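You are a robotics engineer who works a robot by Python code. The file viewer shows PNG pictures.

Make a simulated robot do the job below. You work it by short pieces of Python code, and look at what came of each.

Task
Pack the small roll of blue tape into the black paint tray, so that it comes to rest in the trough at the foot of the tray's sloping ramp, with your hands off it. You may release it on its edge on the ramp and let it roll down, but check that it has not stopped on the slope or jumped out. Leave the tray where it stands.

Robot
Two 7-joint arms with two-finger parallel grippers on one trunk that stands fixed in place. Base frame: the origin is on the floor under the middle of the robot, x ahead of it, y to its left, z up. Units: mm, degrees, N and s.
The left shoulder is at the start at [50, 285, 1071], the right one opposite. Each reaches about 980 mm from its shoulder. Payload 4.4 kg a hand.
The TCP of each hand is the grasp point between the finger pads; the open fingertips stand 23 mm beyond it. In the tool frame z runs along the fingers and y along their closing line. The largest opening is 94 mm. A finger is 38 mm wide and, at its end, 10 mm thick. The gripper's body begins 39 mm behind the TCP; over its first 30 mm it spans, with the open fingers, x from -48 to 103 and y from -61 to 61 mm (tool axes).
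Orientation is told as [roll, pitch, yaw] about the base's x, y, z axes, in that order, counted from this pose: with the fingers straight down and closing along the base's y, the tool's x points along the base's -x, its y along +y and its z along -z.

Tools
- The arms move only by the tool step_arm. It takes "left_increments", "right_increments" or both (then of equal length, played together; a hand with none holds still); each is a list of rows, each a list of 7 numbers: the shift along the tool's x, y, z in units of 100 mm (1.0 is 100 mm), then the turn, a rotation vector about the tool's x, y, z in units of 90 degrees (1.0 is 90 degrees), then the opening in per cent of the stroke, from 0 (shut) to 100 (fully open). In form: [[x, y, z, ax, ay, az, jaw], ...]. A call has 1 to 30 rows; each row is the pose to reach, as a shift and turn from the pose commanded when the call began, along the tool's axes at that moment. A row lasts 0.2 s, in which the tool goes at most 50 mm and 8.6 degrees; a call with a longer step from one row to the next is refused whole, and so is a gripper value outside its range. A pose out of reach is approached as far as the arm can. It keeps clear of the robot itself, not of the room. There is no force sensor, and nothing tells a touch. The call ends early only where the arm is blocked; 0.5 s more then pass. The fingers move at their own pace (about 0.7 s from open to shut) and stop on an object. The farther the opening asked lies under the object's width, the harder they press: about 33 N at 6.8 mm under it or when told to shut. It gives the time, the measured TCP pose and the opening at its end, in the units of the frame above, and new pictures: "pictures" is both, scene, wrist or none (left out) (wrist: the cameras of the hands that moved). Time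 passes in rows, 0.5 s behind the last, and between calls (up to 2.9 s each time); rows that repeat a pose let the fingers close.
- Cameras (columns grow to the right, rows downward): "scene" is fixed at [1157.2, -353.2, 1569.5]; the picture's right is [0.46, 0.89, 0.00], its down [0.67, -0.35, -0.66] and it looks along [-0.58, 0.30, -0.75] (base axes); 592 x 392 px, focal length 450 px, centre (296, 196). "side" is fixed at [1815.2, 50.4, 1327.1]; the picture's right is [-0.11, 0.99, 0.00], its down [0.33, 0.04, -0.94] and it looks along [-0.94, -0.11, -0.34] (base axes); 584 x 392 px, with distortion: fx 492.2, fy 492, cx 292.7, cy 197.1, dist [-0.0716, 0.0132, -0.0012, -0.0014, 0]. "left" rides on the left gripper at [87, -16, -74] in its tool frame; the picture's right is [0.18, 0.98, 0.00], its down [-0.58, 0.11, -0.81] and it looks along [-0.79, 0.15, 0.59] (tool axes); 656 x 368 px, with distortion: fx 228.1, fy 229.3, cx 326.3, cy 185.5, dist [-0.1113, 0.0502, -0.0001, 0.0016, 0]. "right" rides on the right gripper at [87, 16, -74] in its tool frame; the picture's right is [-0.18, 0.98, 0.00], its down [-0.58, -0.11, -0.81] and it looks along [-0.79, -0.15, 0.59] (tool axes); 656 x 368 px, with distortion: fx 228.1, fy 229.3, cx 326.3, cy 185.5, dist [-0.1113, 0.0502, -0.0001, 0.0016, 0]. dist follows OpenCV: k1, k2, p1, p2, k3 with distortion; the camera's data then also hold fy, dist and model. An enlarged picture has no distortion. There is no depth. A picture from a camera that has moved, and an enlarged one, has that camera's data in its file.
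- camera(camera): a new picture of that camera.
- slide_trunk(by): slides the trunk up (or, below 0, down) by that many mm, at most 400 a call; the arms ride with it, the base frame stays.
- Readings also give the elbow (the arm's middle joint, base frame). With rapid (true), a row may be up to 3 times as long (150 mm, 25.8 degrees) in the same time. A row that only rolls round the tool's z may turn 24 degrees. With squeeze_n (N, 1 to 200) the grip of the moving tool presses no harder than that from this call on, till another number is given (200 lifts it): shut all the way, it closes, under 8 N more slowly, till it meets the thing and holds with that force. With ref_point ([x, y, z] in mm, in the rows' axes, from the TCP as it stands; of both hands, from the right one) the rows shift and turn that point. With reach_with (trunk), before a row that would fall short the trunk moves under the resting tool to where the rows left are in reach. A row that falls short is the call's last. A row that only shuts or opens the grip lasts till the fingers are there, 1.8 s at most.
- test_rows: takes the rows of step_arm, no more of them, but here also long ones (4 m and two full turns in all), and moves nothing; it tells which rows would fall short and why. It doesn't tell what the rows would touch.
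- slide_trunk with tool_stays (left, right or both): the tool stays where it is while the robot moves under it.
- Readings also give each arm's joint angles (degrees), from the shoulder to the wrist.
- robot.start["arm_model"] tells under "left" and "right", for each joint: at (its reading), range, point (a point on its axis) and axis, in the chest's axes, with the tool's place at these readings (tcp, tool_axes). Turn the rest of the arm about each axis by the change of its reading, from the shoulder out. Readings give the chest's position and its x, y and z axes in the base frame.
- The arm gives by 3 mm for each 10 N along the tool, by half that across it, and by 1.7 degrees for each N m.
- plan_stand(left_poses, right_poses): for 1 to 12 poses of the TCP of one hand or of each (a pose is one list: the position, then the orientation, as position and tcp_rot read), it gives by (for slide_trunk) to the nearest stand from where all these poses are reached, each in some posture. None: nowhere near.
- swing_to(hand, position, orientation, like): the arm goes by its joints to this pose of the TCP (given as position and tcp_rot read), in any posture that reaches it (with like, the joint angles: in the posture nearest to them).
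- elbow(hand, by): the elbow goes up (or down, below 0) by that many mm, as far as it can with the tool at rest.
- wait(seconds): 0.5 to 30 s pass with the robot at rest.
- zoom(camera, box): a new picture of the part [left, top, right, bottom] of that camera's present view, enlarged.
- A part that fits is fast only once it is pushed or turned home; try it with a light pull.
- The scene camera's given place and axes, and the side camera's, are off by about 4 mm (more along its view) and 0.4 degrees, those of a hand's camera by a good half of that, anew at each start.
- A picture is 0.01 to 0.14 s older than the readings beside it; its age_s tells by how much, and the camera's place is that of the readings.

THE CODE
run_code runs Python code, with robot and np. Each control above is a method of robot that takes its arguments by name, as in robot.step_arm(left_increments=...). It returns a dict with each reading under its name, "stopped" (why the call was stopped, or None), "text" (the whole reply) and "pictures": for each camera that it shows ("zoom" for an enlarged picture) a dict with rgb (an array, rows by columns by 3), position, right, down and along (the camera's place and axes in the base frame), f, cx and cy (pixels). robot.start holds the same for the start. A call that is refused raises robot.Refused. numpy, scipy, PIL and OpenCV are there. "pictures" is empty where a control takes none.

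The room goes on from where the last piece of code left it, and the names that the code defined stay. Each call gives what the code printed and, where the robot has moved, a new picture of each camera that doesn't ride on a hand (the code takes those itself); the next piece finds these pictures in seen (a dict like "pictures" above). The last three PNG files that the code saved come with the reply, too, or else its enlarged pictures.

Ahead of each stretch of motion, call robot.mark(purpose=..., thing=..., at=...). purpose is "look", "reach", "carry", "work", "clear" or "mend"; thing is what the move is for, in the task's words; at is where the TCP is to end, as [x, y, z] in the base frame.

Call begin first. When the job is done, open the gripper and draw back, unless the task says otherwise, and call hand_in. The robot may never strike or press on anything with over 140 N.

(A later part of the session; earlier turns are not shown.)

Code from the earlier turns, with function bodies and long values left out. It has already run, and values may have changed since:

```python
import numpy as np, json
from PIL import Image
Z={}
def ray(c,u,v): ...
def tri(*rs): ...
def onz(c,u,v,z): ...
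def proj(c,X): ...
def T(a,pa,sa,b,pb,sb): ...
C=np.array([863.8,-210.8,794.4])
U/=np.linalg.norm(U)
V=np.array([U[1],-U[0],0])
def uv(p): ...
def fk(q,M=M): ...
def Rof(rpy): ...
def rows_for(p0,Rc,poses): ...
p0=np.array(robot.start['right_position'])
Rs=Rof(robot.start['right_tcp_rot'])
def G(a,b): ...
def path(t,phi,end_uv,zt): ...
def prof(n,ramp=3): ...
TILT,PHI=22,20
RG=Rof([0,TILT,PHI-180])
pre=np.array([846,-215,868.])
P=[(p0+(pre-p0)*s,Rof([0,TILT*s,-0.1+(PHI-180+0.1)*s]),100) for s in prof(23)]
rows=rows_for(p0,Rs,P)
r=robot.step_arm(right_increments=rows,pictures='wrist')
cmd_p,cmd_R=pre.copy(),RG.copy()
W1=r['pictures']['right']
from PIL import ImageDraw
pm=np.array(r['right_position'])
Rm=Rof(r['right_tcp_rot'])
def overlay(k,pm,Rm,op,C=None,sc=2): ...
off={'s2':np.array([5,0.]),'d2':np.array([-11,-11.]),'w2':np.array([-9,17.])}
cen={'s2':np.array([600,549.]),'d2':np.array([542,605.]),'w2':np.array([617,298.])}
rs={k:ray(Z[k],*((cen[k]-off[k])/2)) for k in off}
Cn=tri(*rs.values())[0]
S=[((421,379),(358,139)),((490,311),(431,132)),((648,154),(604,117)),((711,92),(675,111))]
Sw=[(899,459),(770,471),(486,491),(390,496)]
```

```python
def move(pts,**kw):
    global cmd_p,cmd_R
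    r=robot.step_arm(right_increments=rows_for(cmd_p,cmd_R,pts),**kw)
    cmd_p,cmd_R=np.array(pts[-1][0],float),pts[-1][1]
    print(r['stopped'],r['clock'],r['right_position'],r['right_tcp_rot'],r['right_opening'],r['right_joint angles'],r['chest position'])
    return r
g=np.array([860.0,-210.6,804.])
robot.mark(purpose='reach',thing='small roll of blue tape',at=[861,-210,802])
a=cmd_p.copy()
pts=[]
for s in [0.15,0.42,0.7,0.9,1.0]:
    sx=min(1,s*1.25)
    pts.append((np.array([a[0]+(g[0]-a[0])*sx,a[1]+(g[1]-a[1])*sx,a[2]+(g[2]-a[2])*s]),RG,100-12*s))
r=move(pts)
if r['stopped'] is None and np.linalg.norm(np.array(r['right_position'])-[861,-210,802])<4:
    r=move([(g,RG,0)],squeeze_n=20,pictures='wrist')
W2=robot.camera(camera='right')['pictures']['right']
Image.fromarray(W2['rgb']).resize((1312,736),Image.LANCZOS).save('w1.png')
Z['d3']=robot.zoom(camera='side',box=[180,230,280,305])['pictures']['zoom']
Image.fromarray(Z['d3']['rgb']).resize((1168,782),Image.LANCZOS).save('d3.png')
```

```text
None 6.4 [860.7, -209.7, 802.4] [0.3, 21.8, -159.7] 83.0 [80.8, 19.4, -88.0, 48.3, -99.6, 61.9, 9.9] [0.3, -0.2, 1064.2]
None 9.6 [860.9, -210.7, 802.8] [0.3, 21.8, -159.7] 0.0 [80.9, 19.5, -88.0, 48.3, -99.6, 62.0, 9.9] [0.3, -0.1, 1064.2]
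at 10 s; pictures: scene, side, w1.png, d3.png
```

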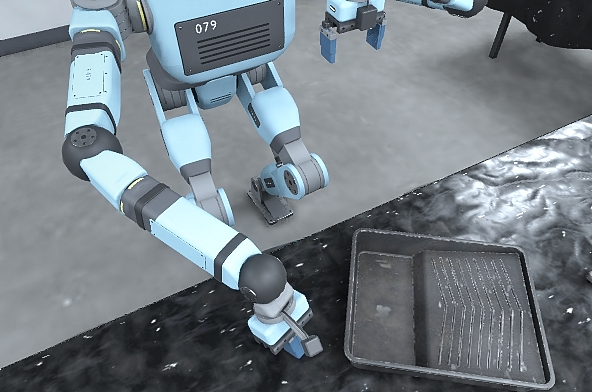

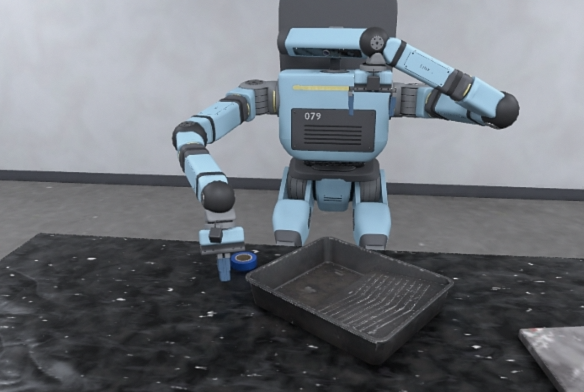

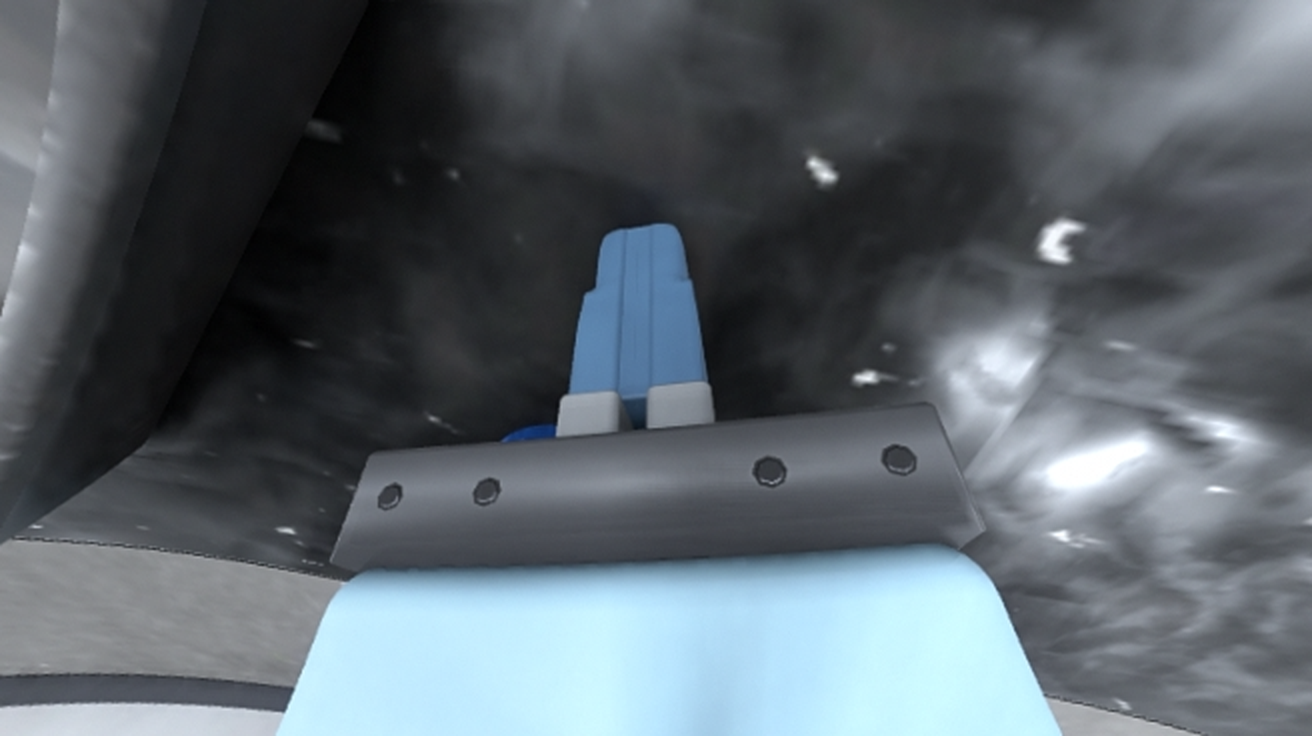

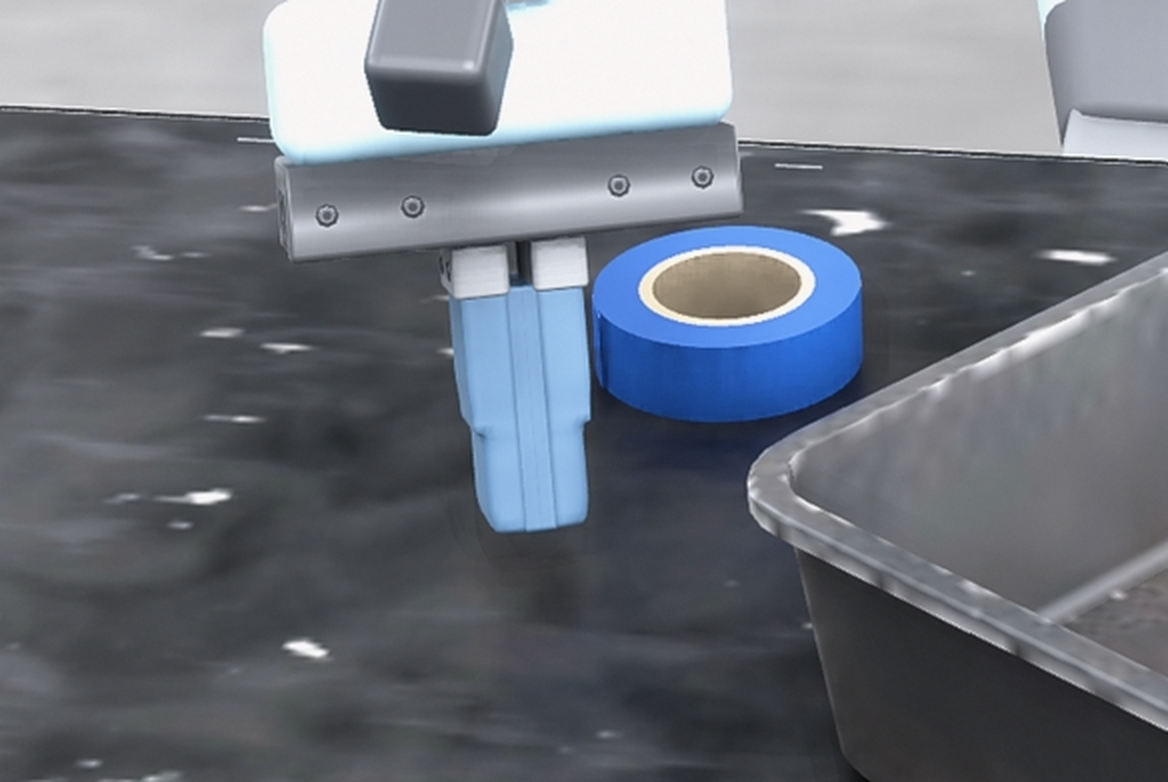

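```python
pm=np.array(r['right_position']);Rm=Rof(r['right_tcp_rot'])
c=Z['d3'];k=c['f']/Z['d2']['f']
o=off['d2']*k
print(onz(c,*((np.array([727,285.])-o)/2),789.6))
a,b=[onz(c,*((np.array(p)-o)/2),789.6) for p in [(592,297),(862,278)]];print(np.linalg.norm(a-b))
Z['s3']=robot.zoom(camera='scene',box=[225,280,345,372])['pictures']['zoom']
Z['w3']=robot.zoom(camera='right',box=[210,80,430,240])['pictures']['zoom']
for kk in ['d3','s3','w3']:
    overlay(kk,pm,Rm,0,C if kk!='w3' else np.array([858.,-209.5,789.6]))
print(r['text'])
```

```text
[ 770.89228227 -185.59185861  789.6       ]
62.657340053167026
clock: 9.6
left_position: [499.1, 111.8, 1114.3]
left_tcp_rot: [0.0, 0.0, 0.0]
left_opening: 94.2
left_joint angles: [94.0, 27.7, -64.0, 106.0, 102.0, -115.6, 81.9]
left_elbow: [428.0, 462.4, 1097.8]
right_position: [860.9, -210.7, 802.8]
right_tcp_rot: [0.3, 21.8, -159.7]
right_opening: 0.0
right_joint angles: [80.9, 19.5, -88.0, 48.3, -99.6, 62.0, 9.9]
right_elbow: [446.9, -405.6, 1000.7]
right joints allow a turn about the tool's z of: [160.0, -180.0]
trunk travel left (down, up): [-144.0, 420.0]
chest position: [0.3, -0.1, 1064.2]
chest axes: [[1.0, 0.0, 0.0], [0.0, 1.0, 0.0], [0.0, 0.0, 1.0]]
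at 10 s; pictures: d3.png, s3.png, w3.png
```

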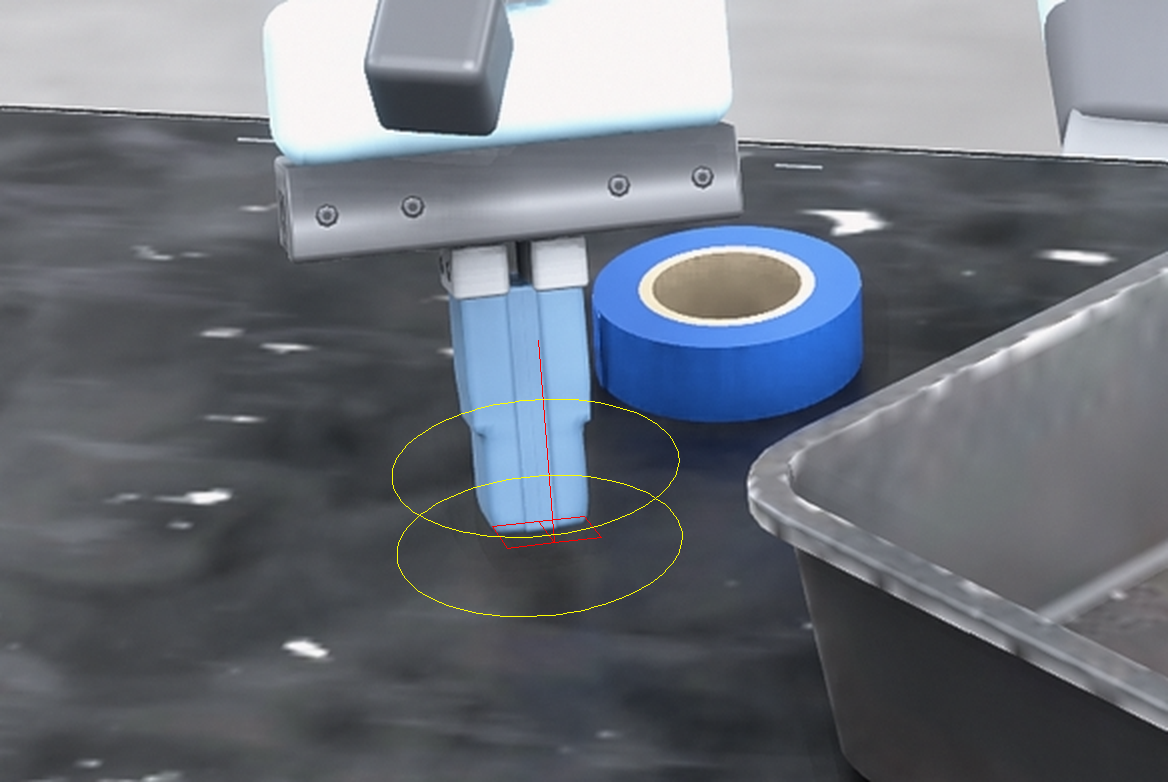

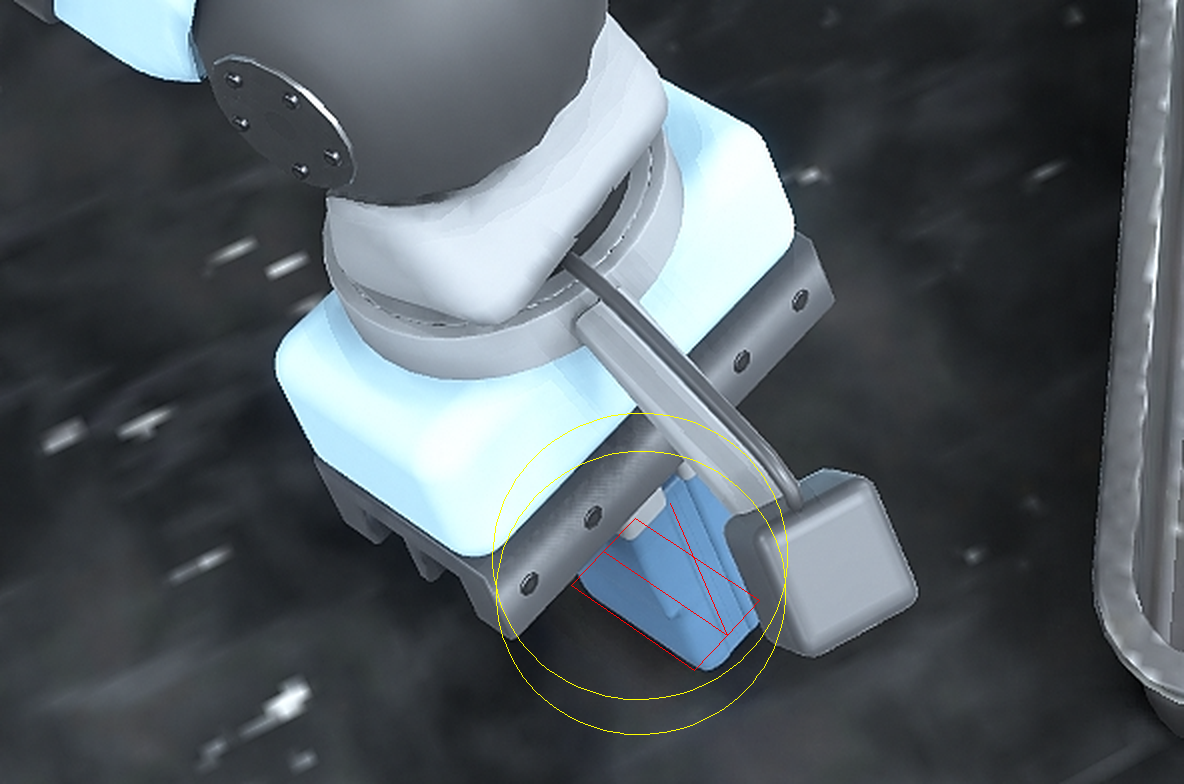

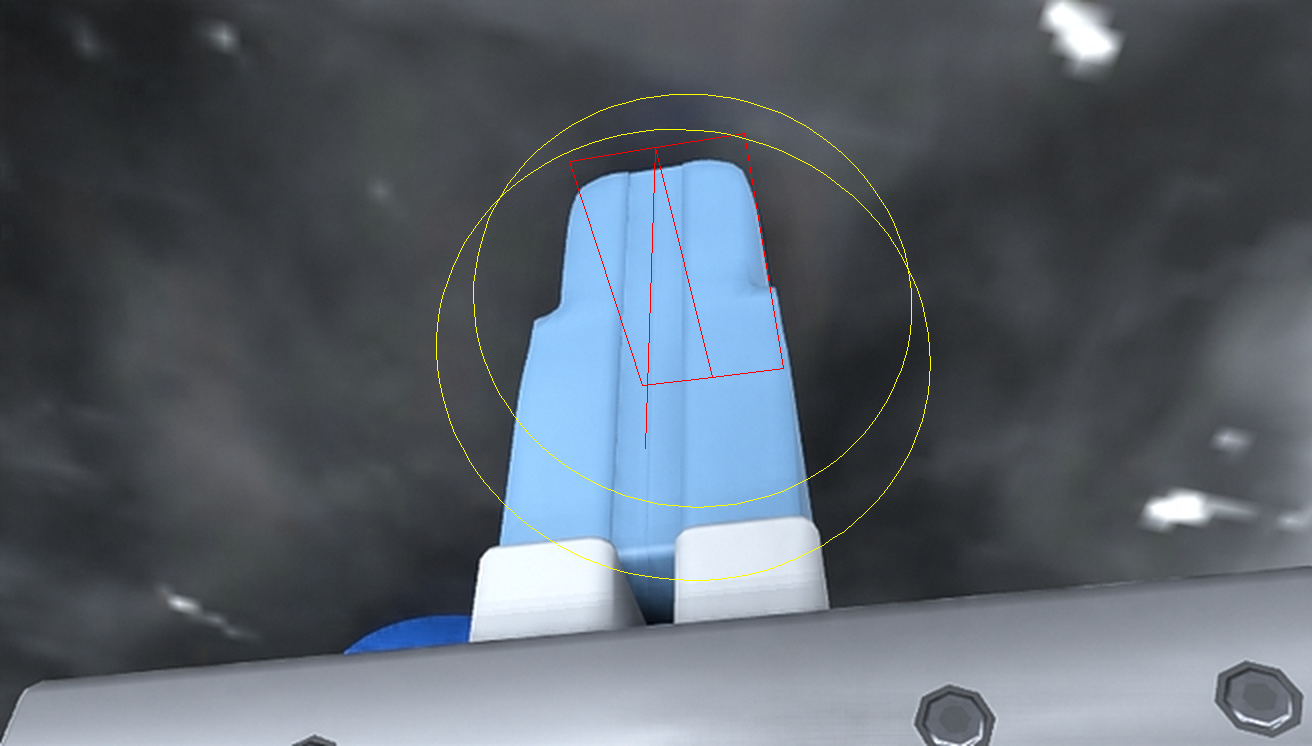

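```python
from scipy.interpolate import CubicSpline
def curve(way,n,ramp=2):
    way=np.array(way,float);d=np.r_[0,np.cumsum(np.linalg.norm(np.diff(way,axis=0),axis=1))]
    from scipy.interpolate import PchipInterpolator
    f=PchipInterpolator(d,way);return f(prof(n,ramp)*d[-1])
robot.mark(purpose='mend',thing='small roll of blue tape',at=[771,-186,802])
path_=curve([cmd_p,[850,-208,832],[815,-198,852],[765,-188,852]],7)
print(path_.round(0))
r=move([(p,RG,j) for p,j in zip(path_,[20,50,80,100,100,100,100])],pictures='wrist')
pm=np.array(r['right_position']);Rm=Rof(r['right_tcp_rot'])
Z['s4']=robot.zoom(camera='scene',box=[220,250,340,342])['pictures']['zoom']
Z['d4']=robot.zoom(camera='side',box=[180,200,300,290])['pictures']['zoom']
Z['w4']=robot.zoom(camera='right',box=[200,40,480,220])['pictures']['zoom']
for kk in ['s4','d4','w4']: overlay(kk,pm,Rm,r['right_opening'],np.array([771,-185.6,789.6]))
```

```text
[[ 858. -210.  813.]
 [ 852. -209.  828.]
 [ 836. -204.  844.]
 [ 813. -198.  852.]
 [ 790. -193.  852.]
 [ 774. -189.  852.]
 [ 765. -188.  852.]]
None 11.5 [764.3, -186.8, 851.1] [0.3, 22.0, -159.7] 93.6 [84.3, 30.8, -89.6, 77.3, -104.9, 67.1, 28.8] [0.3, -0.0, 1064.2]
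at 11 s; pictures: scene, side, s4.png, d4.png, w4.png
```

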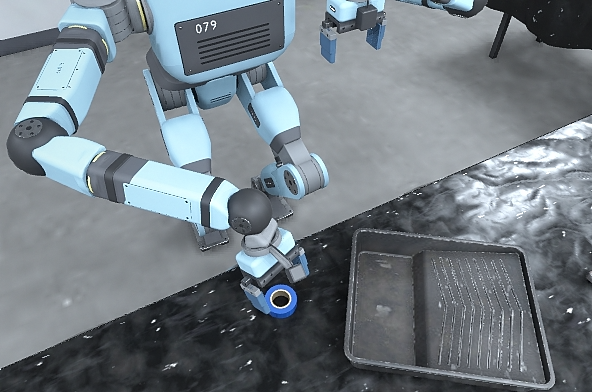

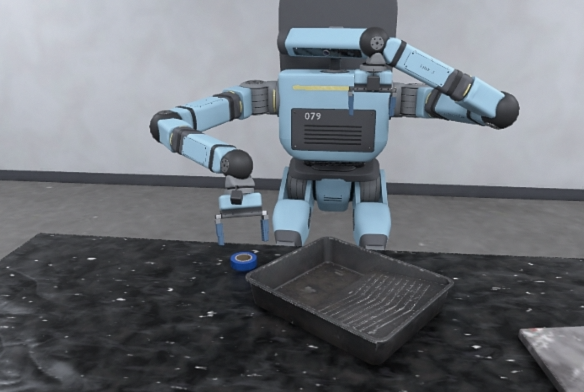

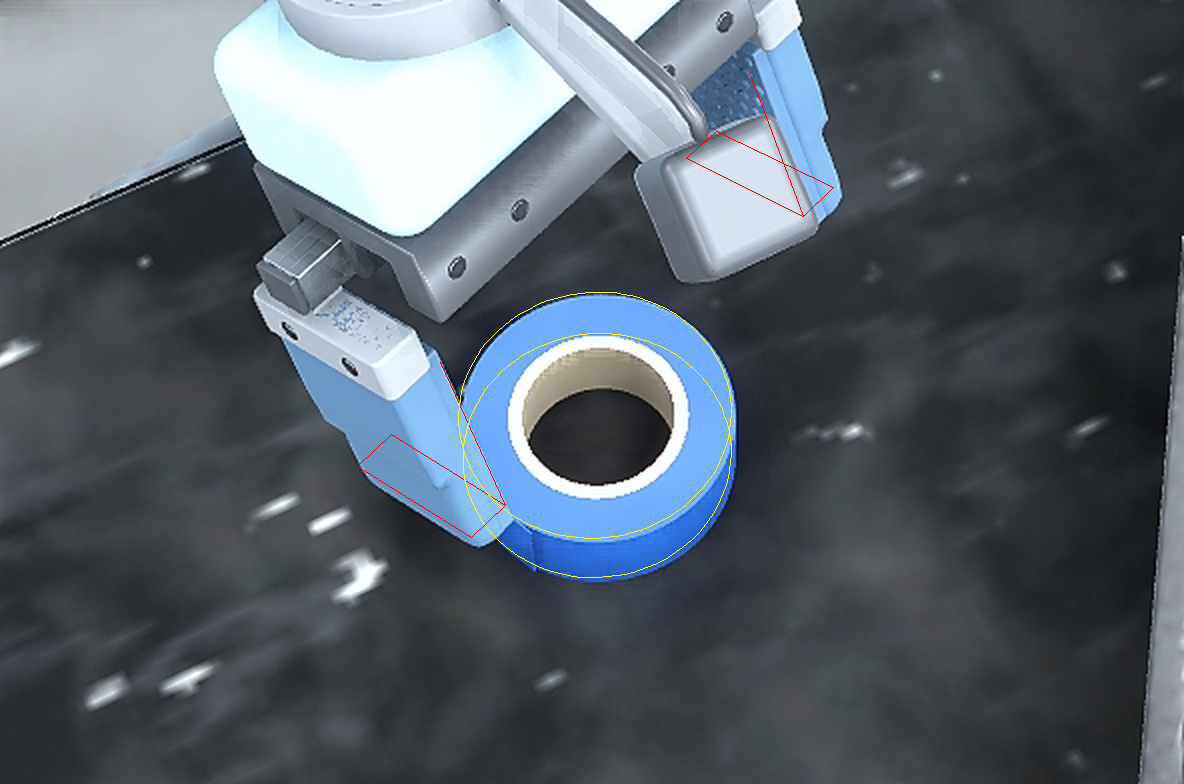

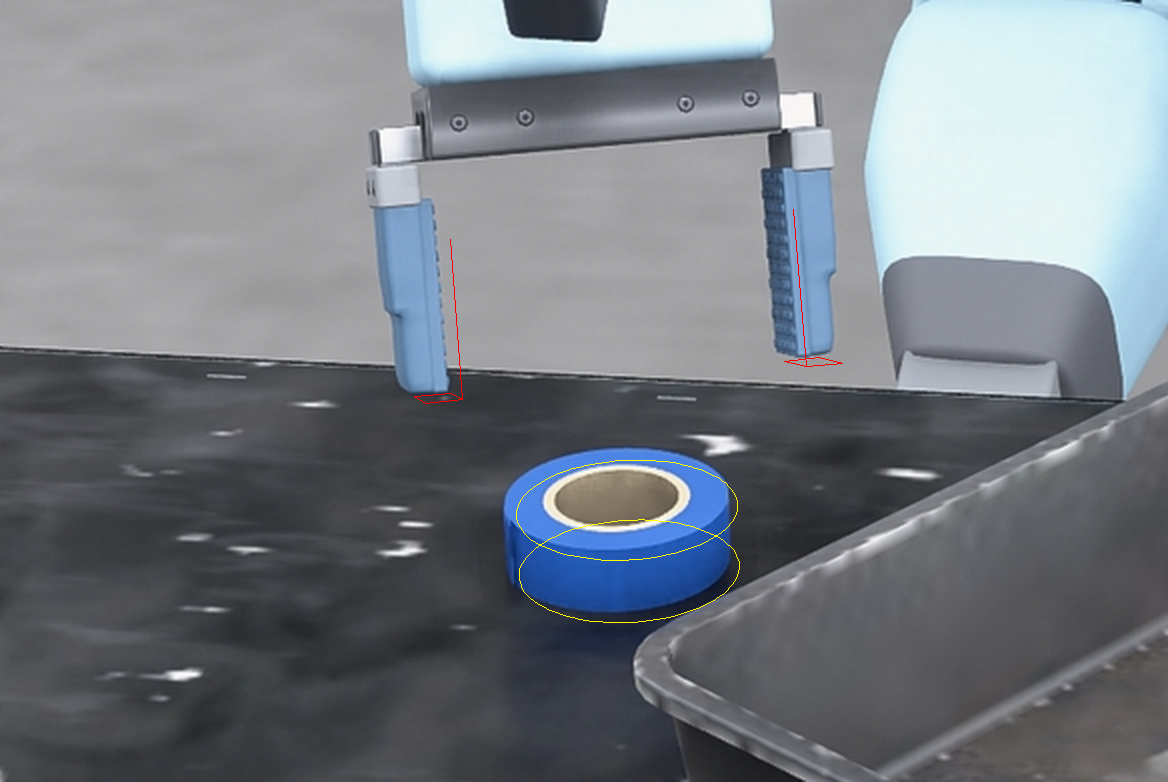

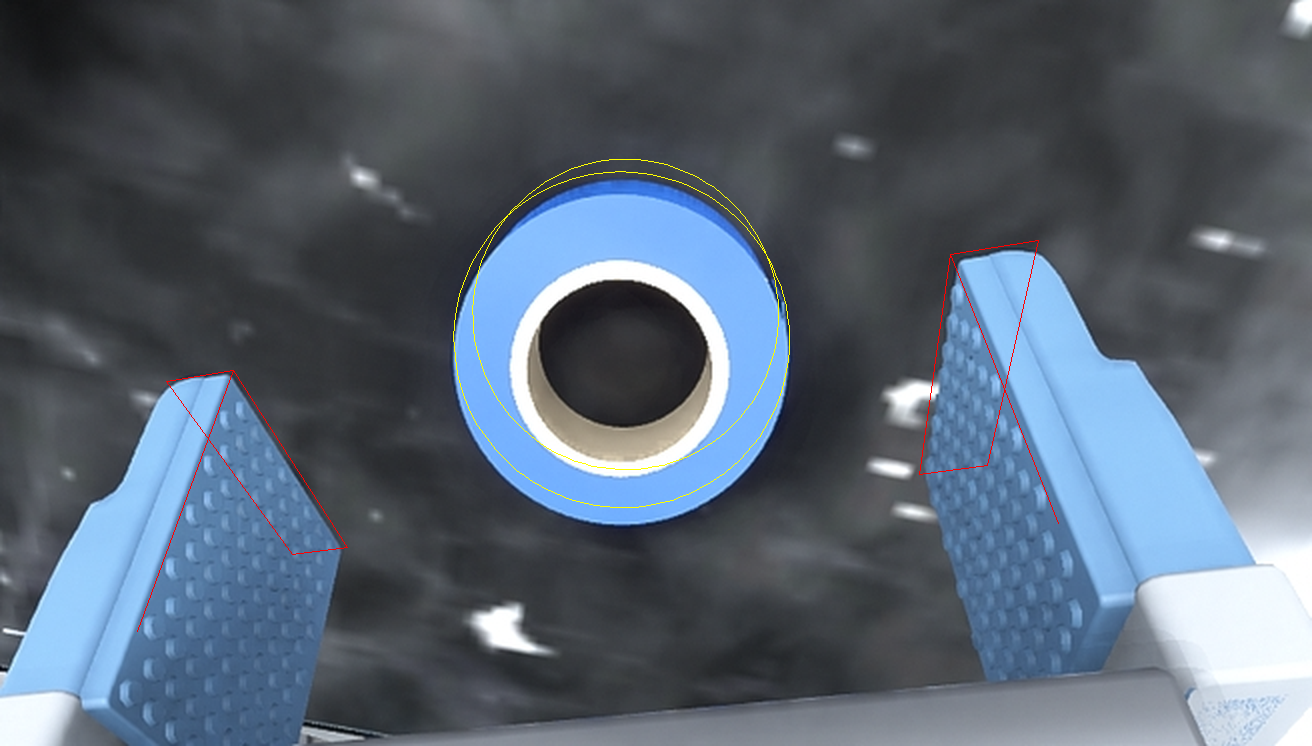

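```python
cen={'s4':np.array([598,417.]),'d4':np.array([617,497.]),'w4':np.array([620,366.])}
of2={'s4':off['s2'],'d4':off['d2'],'w4':off['w2']}
Cn,e=tri(*[ray(Z[k],*((cen[k]-of2[k])/2)) for k in cen]);print(Cn,e)
assert np.linalg.norm(Cn-[771,-185.6,789.6])<5
g=np.array([Cn[0]-0.5,Cn[1]-0.3,803.0])
robot.mark(purpose='mend',thing='small roll of blue tape',at=[float(Cn[0]),float(Cn[1]),802])
a=cmd_p.copy();pts=[]
for s in [0.2,0.55,0.85,1.0]:
    sx=min(1,s*1.3)
    pts.append((np.array([a[0]+(g[0]-a[0])*sx,a[1]+(g[1]-a[1])*sx,a[2]+(g[2]-a[2])*s]),RG,100))
r=move(pts)
pm=np.array(r['right_position']);Rm=Rof(r['right_tcp_rot'])
Z['d5']=robot.zoom(camera='side',box=[195,220,295,295])['pictures']['zoom']
Z['w5']=robot.zoom(camera='right',box=[200,60,480,240])['pictures']['zoom']
for kk in ['d5','w5']: overlay(kk,pm,Rm,r['right_opening'],Cn)
```

```text
[ 772.32582955 -186.28884115  790.2972529 ] [0.43120990872381326, 1.119080445335243, 0.8264834390065616]
None 12.5 [771.9, -186.2, 802.1] [0.2, 21.9, -159.6] 93.6 [80.8, 29.3, -90.4, 74.0, -106.7, 63.4, 27.9] [0.4, -0.1, 1064.2]
at 13 s; pictures: scene, side, d5.png, w5.png
```

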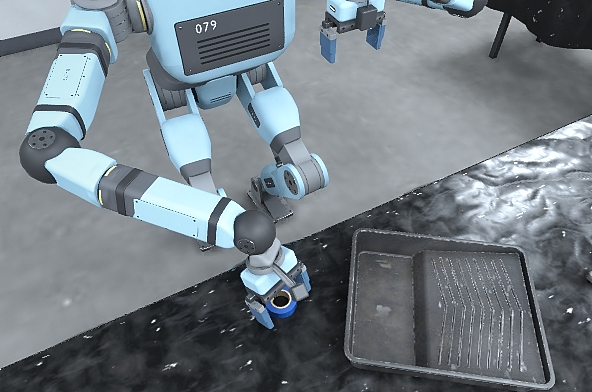

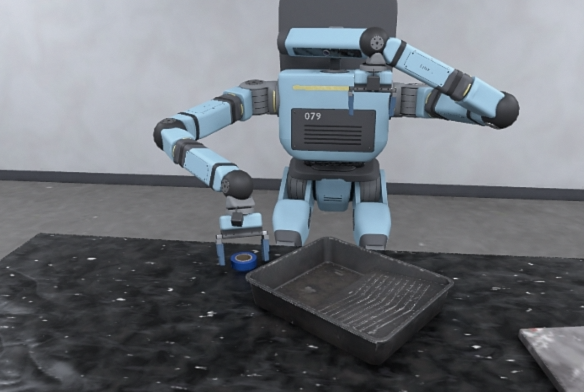

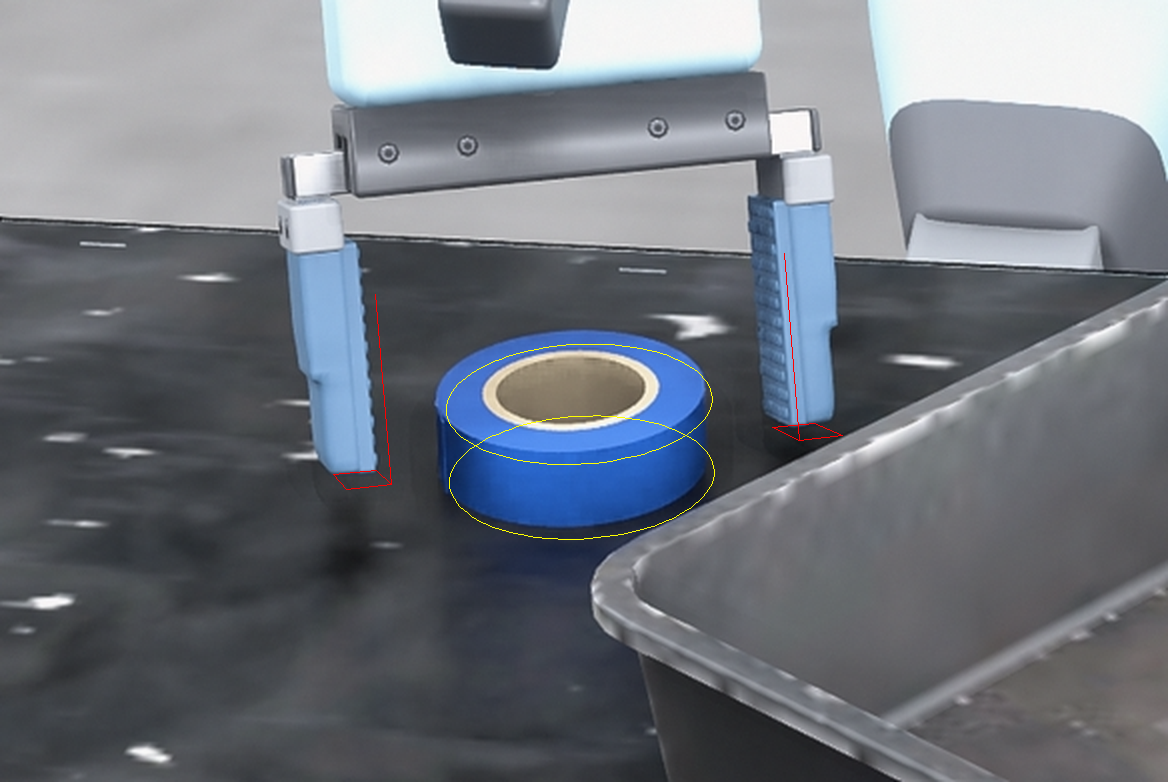

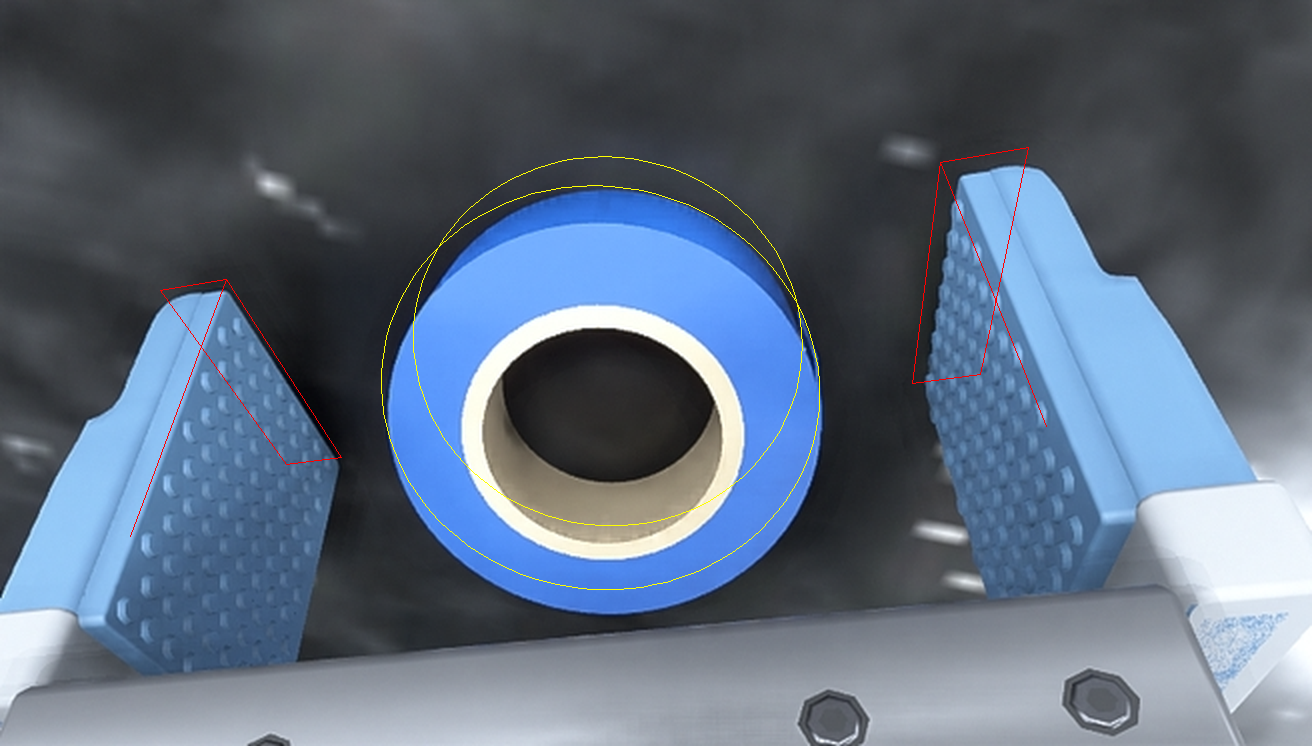

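```python
r=move([(g,RG,58)],squeeze_n=20)
pm=np.array(r['right_position']);Rm=Rof(r['right_tcp_rot'])
Z['d5']=robot.zoom(camera='side',box=[195,220,295,295])['pictures']['zoom']
Z['w5']=robot.zoom(camera='right',box=[200,60,480,240])['pictures']['zoom']
for kk in ['d5','w5']: Image.fromarray(Z[kk]['rgb']).save(kk+'.png')
```

```text
None 14.3 [772.0, -186.2, 802.3] [0.2, 21.9, -159.6] 59.1 [80.8, 29.3, -90.4, 74.0, -106.7, 63.4, 27.9] [0.3, -0.1, 1064.2]
at 14 s; pictures: scene, side, d5.png, w5.png
```

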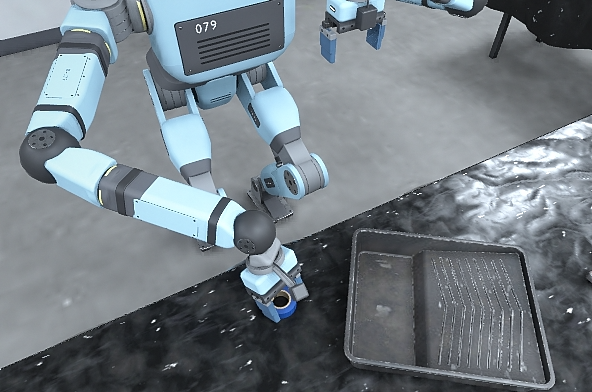

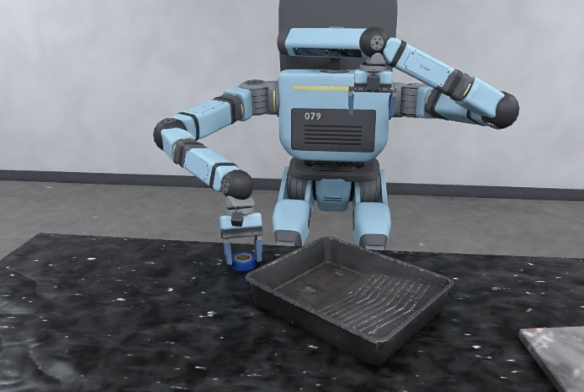

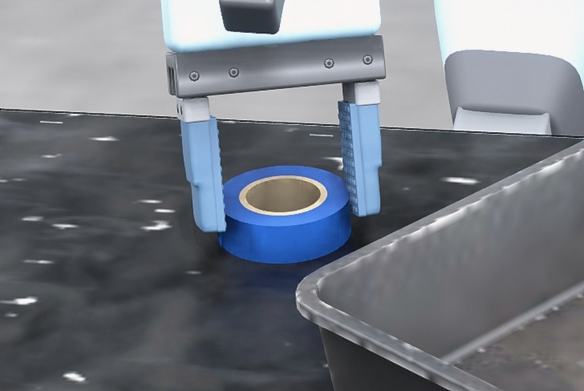

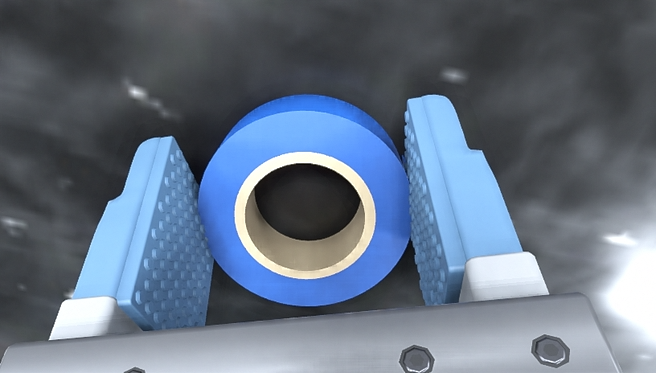

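```python
tgt=U*514+V*678;print(tgt)
path_=curve([cmd_p,[774,-182,848],[792,-138,886],[834,-28,890],[tgt[0],tgt[1],868]],12,3)
print(path_.round(0))
pts=[(p,RG,58) for p in path_]
print(robot.test_rows(right_increments=rows_for(cmd_p,cmd_R,pts+[(np.array([tgt[0],tgt[1],805]),RG,58)]))['text'])
robot.mark(purpose='carry',thing='small roll of blue tape',at=[float(tgt[0]),float(tgt[1]),805])
r=move(pts)
W3=robot.camera(camera='right')['pictures']['right'];Z['w6']=W3
Image.fromarray(W3['rgb']).resize((1312,736),Image.LANCZOS).save('w6.png')
Z['d6']=robot.zoom(camera='side',box=[240,190,420,320])['pictures']['zoom']
Z['s6']=robot.zoom(camera='scene',box=[320,215,500,375])['pictures']['zoom']
for kk in ['d6','s6']: Image.fromarray(Z[kk]['rgb']).resize((1168,782),Image.LANCZOS).save(kk+'.png')
```

```text
[850.68294238  14.78281259   0.        ]
[[ 772. -186.  812.]
 [ 772. -185.  828.]
 [ 774. -182.  848.]
 [ 781. -164.  873.]
 [ 792. -137.  886.]
 [ 803. -111.  888.]
 [ 814.  -81.  889.]
 [ 825.  -51.  890.]
 [ 836.  -24.  890.]
 [ 843.   -4.  881.]
 [ 848.    9.  872.]
 [ 851.   15.  868.]]
every row is in reach
None 17.1 [850.4, 14.0, 866.3] [0.2, 21.9, -159.6] 59.1 [85.7, -4.1, -87.9, 33.9, -101.7, 67.1, 19.3] [-0.6, -0.5, 1063.2]
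at 17 s; pictures: scene, side, w6.png, d6.png, s6.png
```

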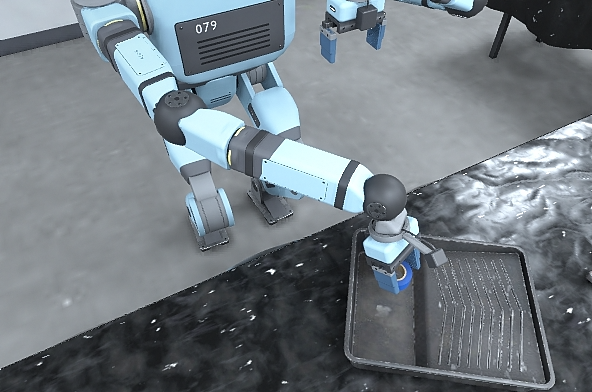

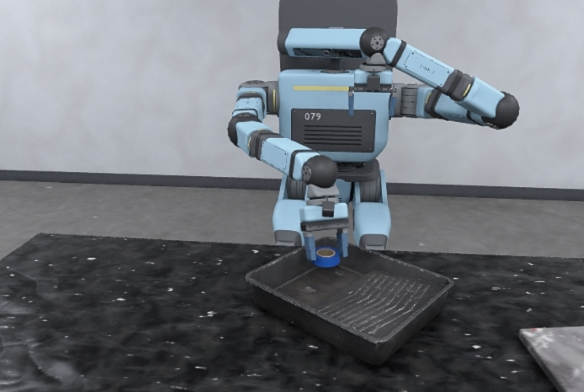

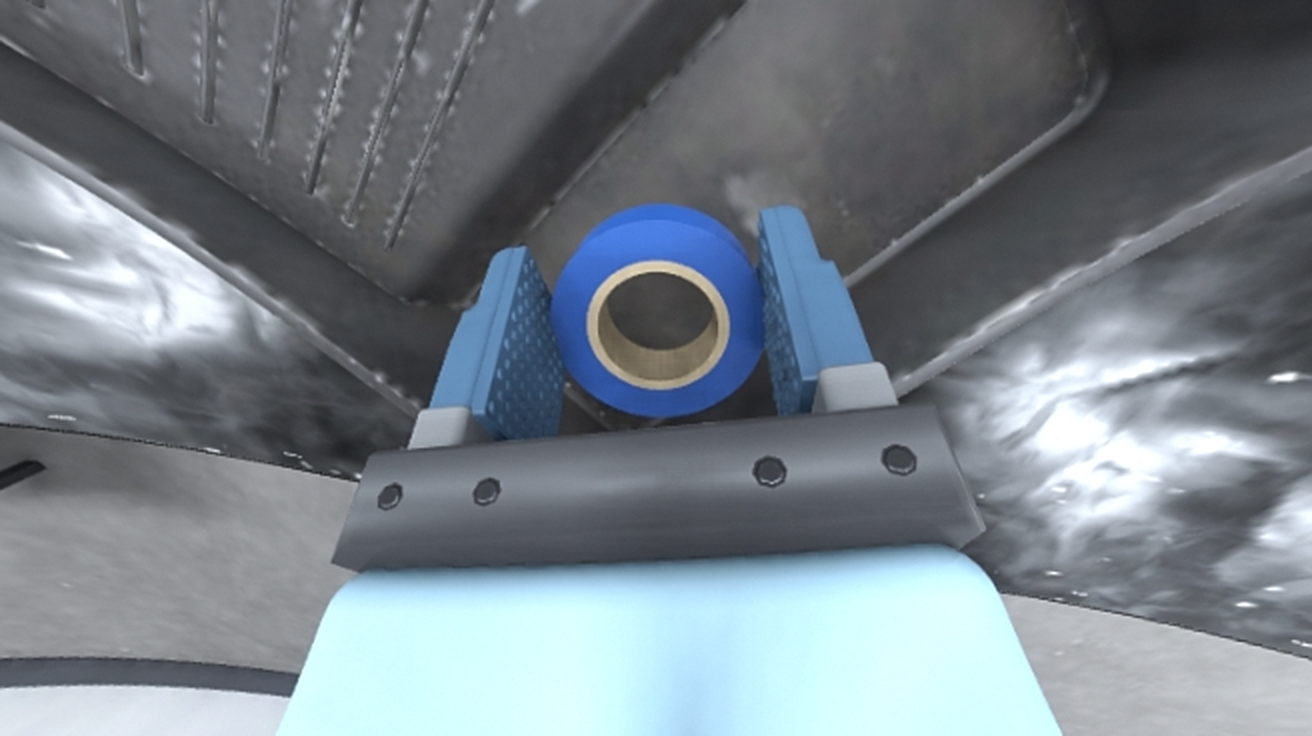

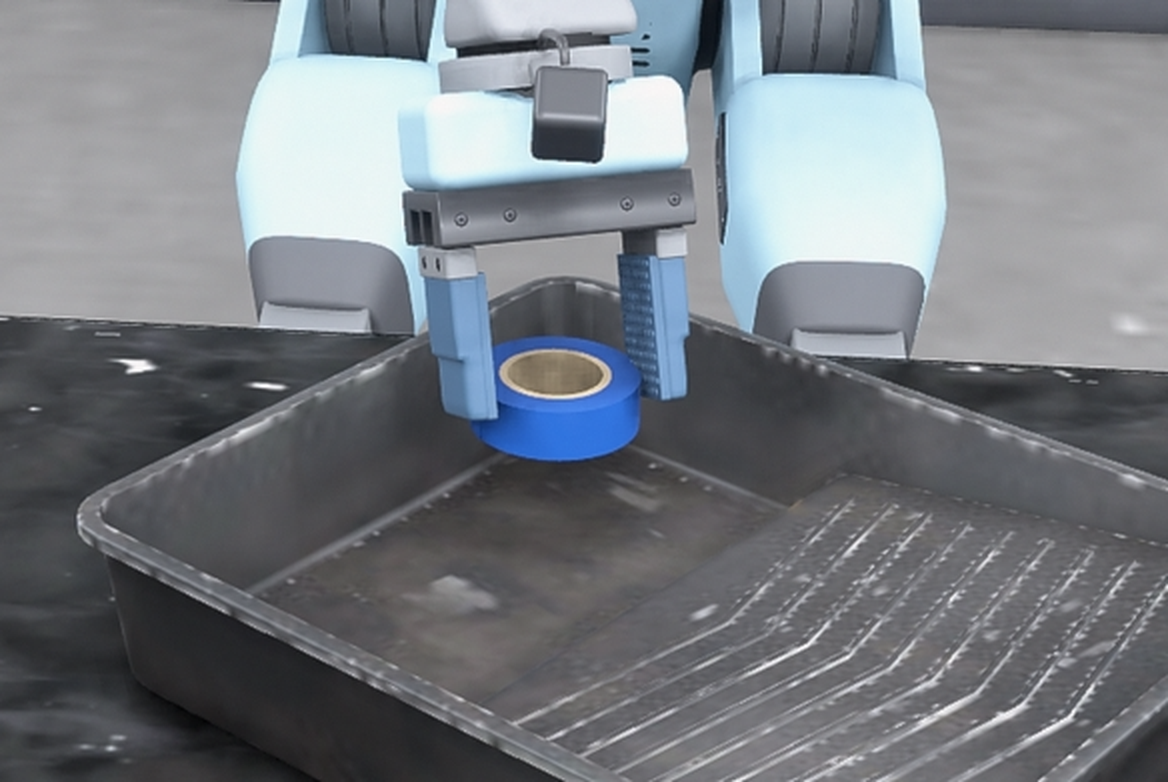

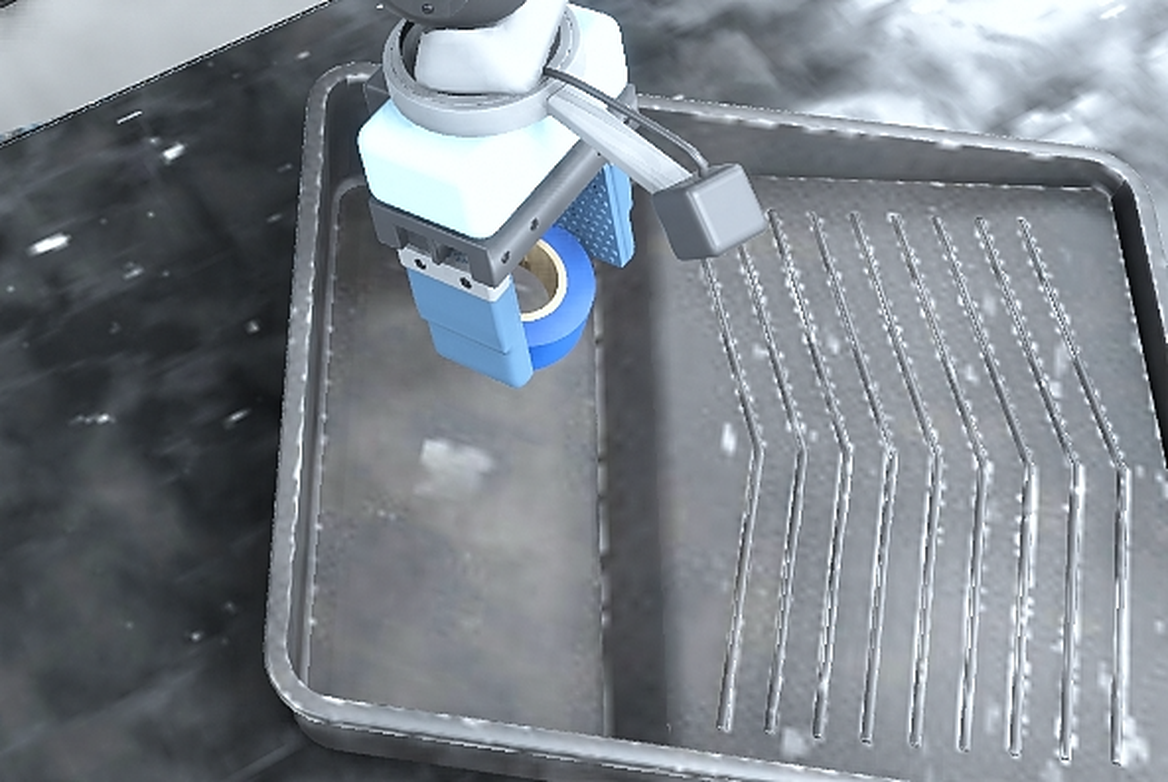

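```python
pm=np.array(r['right_position']);Rm=Rof(r['right_tcp_rot']);print('tcp uv',uv(pm))
w=lambda p,z: uv(onz(W3,(p[0]+2)/2,(p[1]-8)/2,z))
print('ramp foot',w((670,88),773.3),w((553,212),773.3))
print('end floor',w((980,180),773.3),w((880,250),773.3))
print('end rim inner',w((1130,240),833.3),w((1030,297),833.3),w((910,368),833.3))
print('side rim inner',w((320,338),833.3),w((400,395),833.3))
print('ramp top corner',w((408,300),798.3))
def cr(k,p,o,kref):
    s=Z[k]['f']/Z[kref]['f'];return ray(Z[k],*((np.array(p,float)-o*s/2)))
print('rib end',tri(ray(W3,(390+2)/2,(245-8)/2),cr('d_tray',(351,131),off['d2'],'d2'),cr('s_tr2',(478.5,184),off['s2'],'s2')))
print('patch',tri(cr('d_tray',(187.5,170),off['d2'],'d2'),cr('s_tray',(152,214),off['s2'],'s2')))
for uu in [510,514]:
    p=U*uu+V*678+[0,0,805.3];print('u',uu)
    for nm,L in [('motor',[(-48,18,-41),(-48,-18,-41),(-48,18,-60),(-48,-18,-60)]),('rail',[(-30,50,-39),(-30,-50,-39),(-30,50,-55),(-30,-50,-55)]),('finger',[(19,-46,23),(-19,-46,23),(19,46,23),(-19,46,23)])]:
        print(' ',nm,[uv(p+RG@np.array(l)).tolist() for l in L])
```

```text
tcp uv [513.2 678.2 866.3]
ramp foot [556.7 719.7 773.3] [557.  653.1 773.3]
end floor [450.5 789.6 773.3] [451.7 745.6 773.3]
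end rim inner [437.2 792.3 833.3] [437.8 765.8 833.3] [439.  725.5 833.3]
side rim inner [587.4 576.2 833.3] [552.9 577.7 833.3]
ramp top corner [576.6 588.3 798.3]
rib end (array([837.24660321, 123.90669933, 799.66573457]), [1.4882325225219815, 0.13926641761899775, 1.6066473438007192])
patch (array([874.77998108, -17.70304022, 772.6997035 ]), [0.010902332357191033, 0.010902332357116302])
u 510
  motor [[450.3, 659.6, 825.3], [470.3, 629.7, 825.3], [444.3, 655.7, 842.9], [464.4, 625.8, 842.9]]
  rail [[446.9, 695.9, 830.2], [502.6, 612.8, 830.2], [441.9, 692.6, 845.1], [497.6, 609.5, 845.1]]
  finger [[557.4, 654.4, 791.1], [528.1, 634.8, 776.9], [506.2, 730.8, 791.1], [476.9, 711.2, 776.9]]
u 514
  motor [[454.3, 659.6, 825.3], [474.3, 629.7, 825.3], [448.3, 655.7, 842.9], [468.4, 625.8, 842.9]]
  rail [[450.9, 695.9, 830.2], [506.6, 612.8, 830.2], [445.9, 692.6, 845.1], [501.6, 609.5, 845.1]]
  finger [[561.4, 654.4, 791.1], [532.1, 634.8, 776.9], [510.2, 730.8, 791.1], [480.9, 711.2, 776.9]]
at 17 s; pictures: none, as the robot has not moved
```

```python
e=U*513+V*678+[0,0,806.6]
robot.mark(purpose='carry',thing='small roll of blue tape',at=[float(e[0]),float(e[1]),805])
a=cmd_p.copy()
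r=move([(a+(e-a)*s,RG,58) for s in [0.15,0.42,0.68,0.86,0.96,1.0]])
W4=robot.camera(camera='right')['pictures']['right']
Image.fromarray(W4['rgb']).resize((1312,736),Image.LANCZOS).save('w6.png')
Z['d7']=robot.zoom(camera='side',box=[275,225,385,305])['pictures']['zoom']
Z['s7']=robot.zoom(camera='scene',box=[330,225,450,335])['pictures']['zoom']
for kk in ['d7','s7']: Image.fromarray(Z[kk]['rgb']).resize((1168,782),Image.LANCZOS).save(kk+'.png')
```

```text
None 18.5 [850.8, 14.2, 808.3] [0.3, 22.0, -159.7] 59.1 [81.6, -5.3, -89.1, 30.9, -102.7, 62.8, 18.3] [-0.8, -0.6, 1063.2]
at 19 s; pictures: scene, side, w6.png, d7.png, s7.png
```

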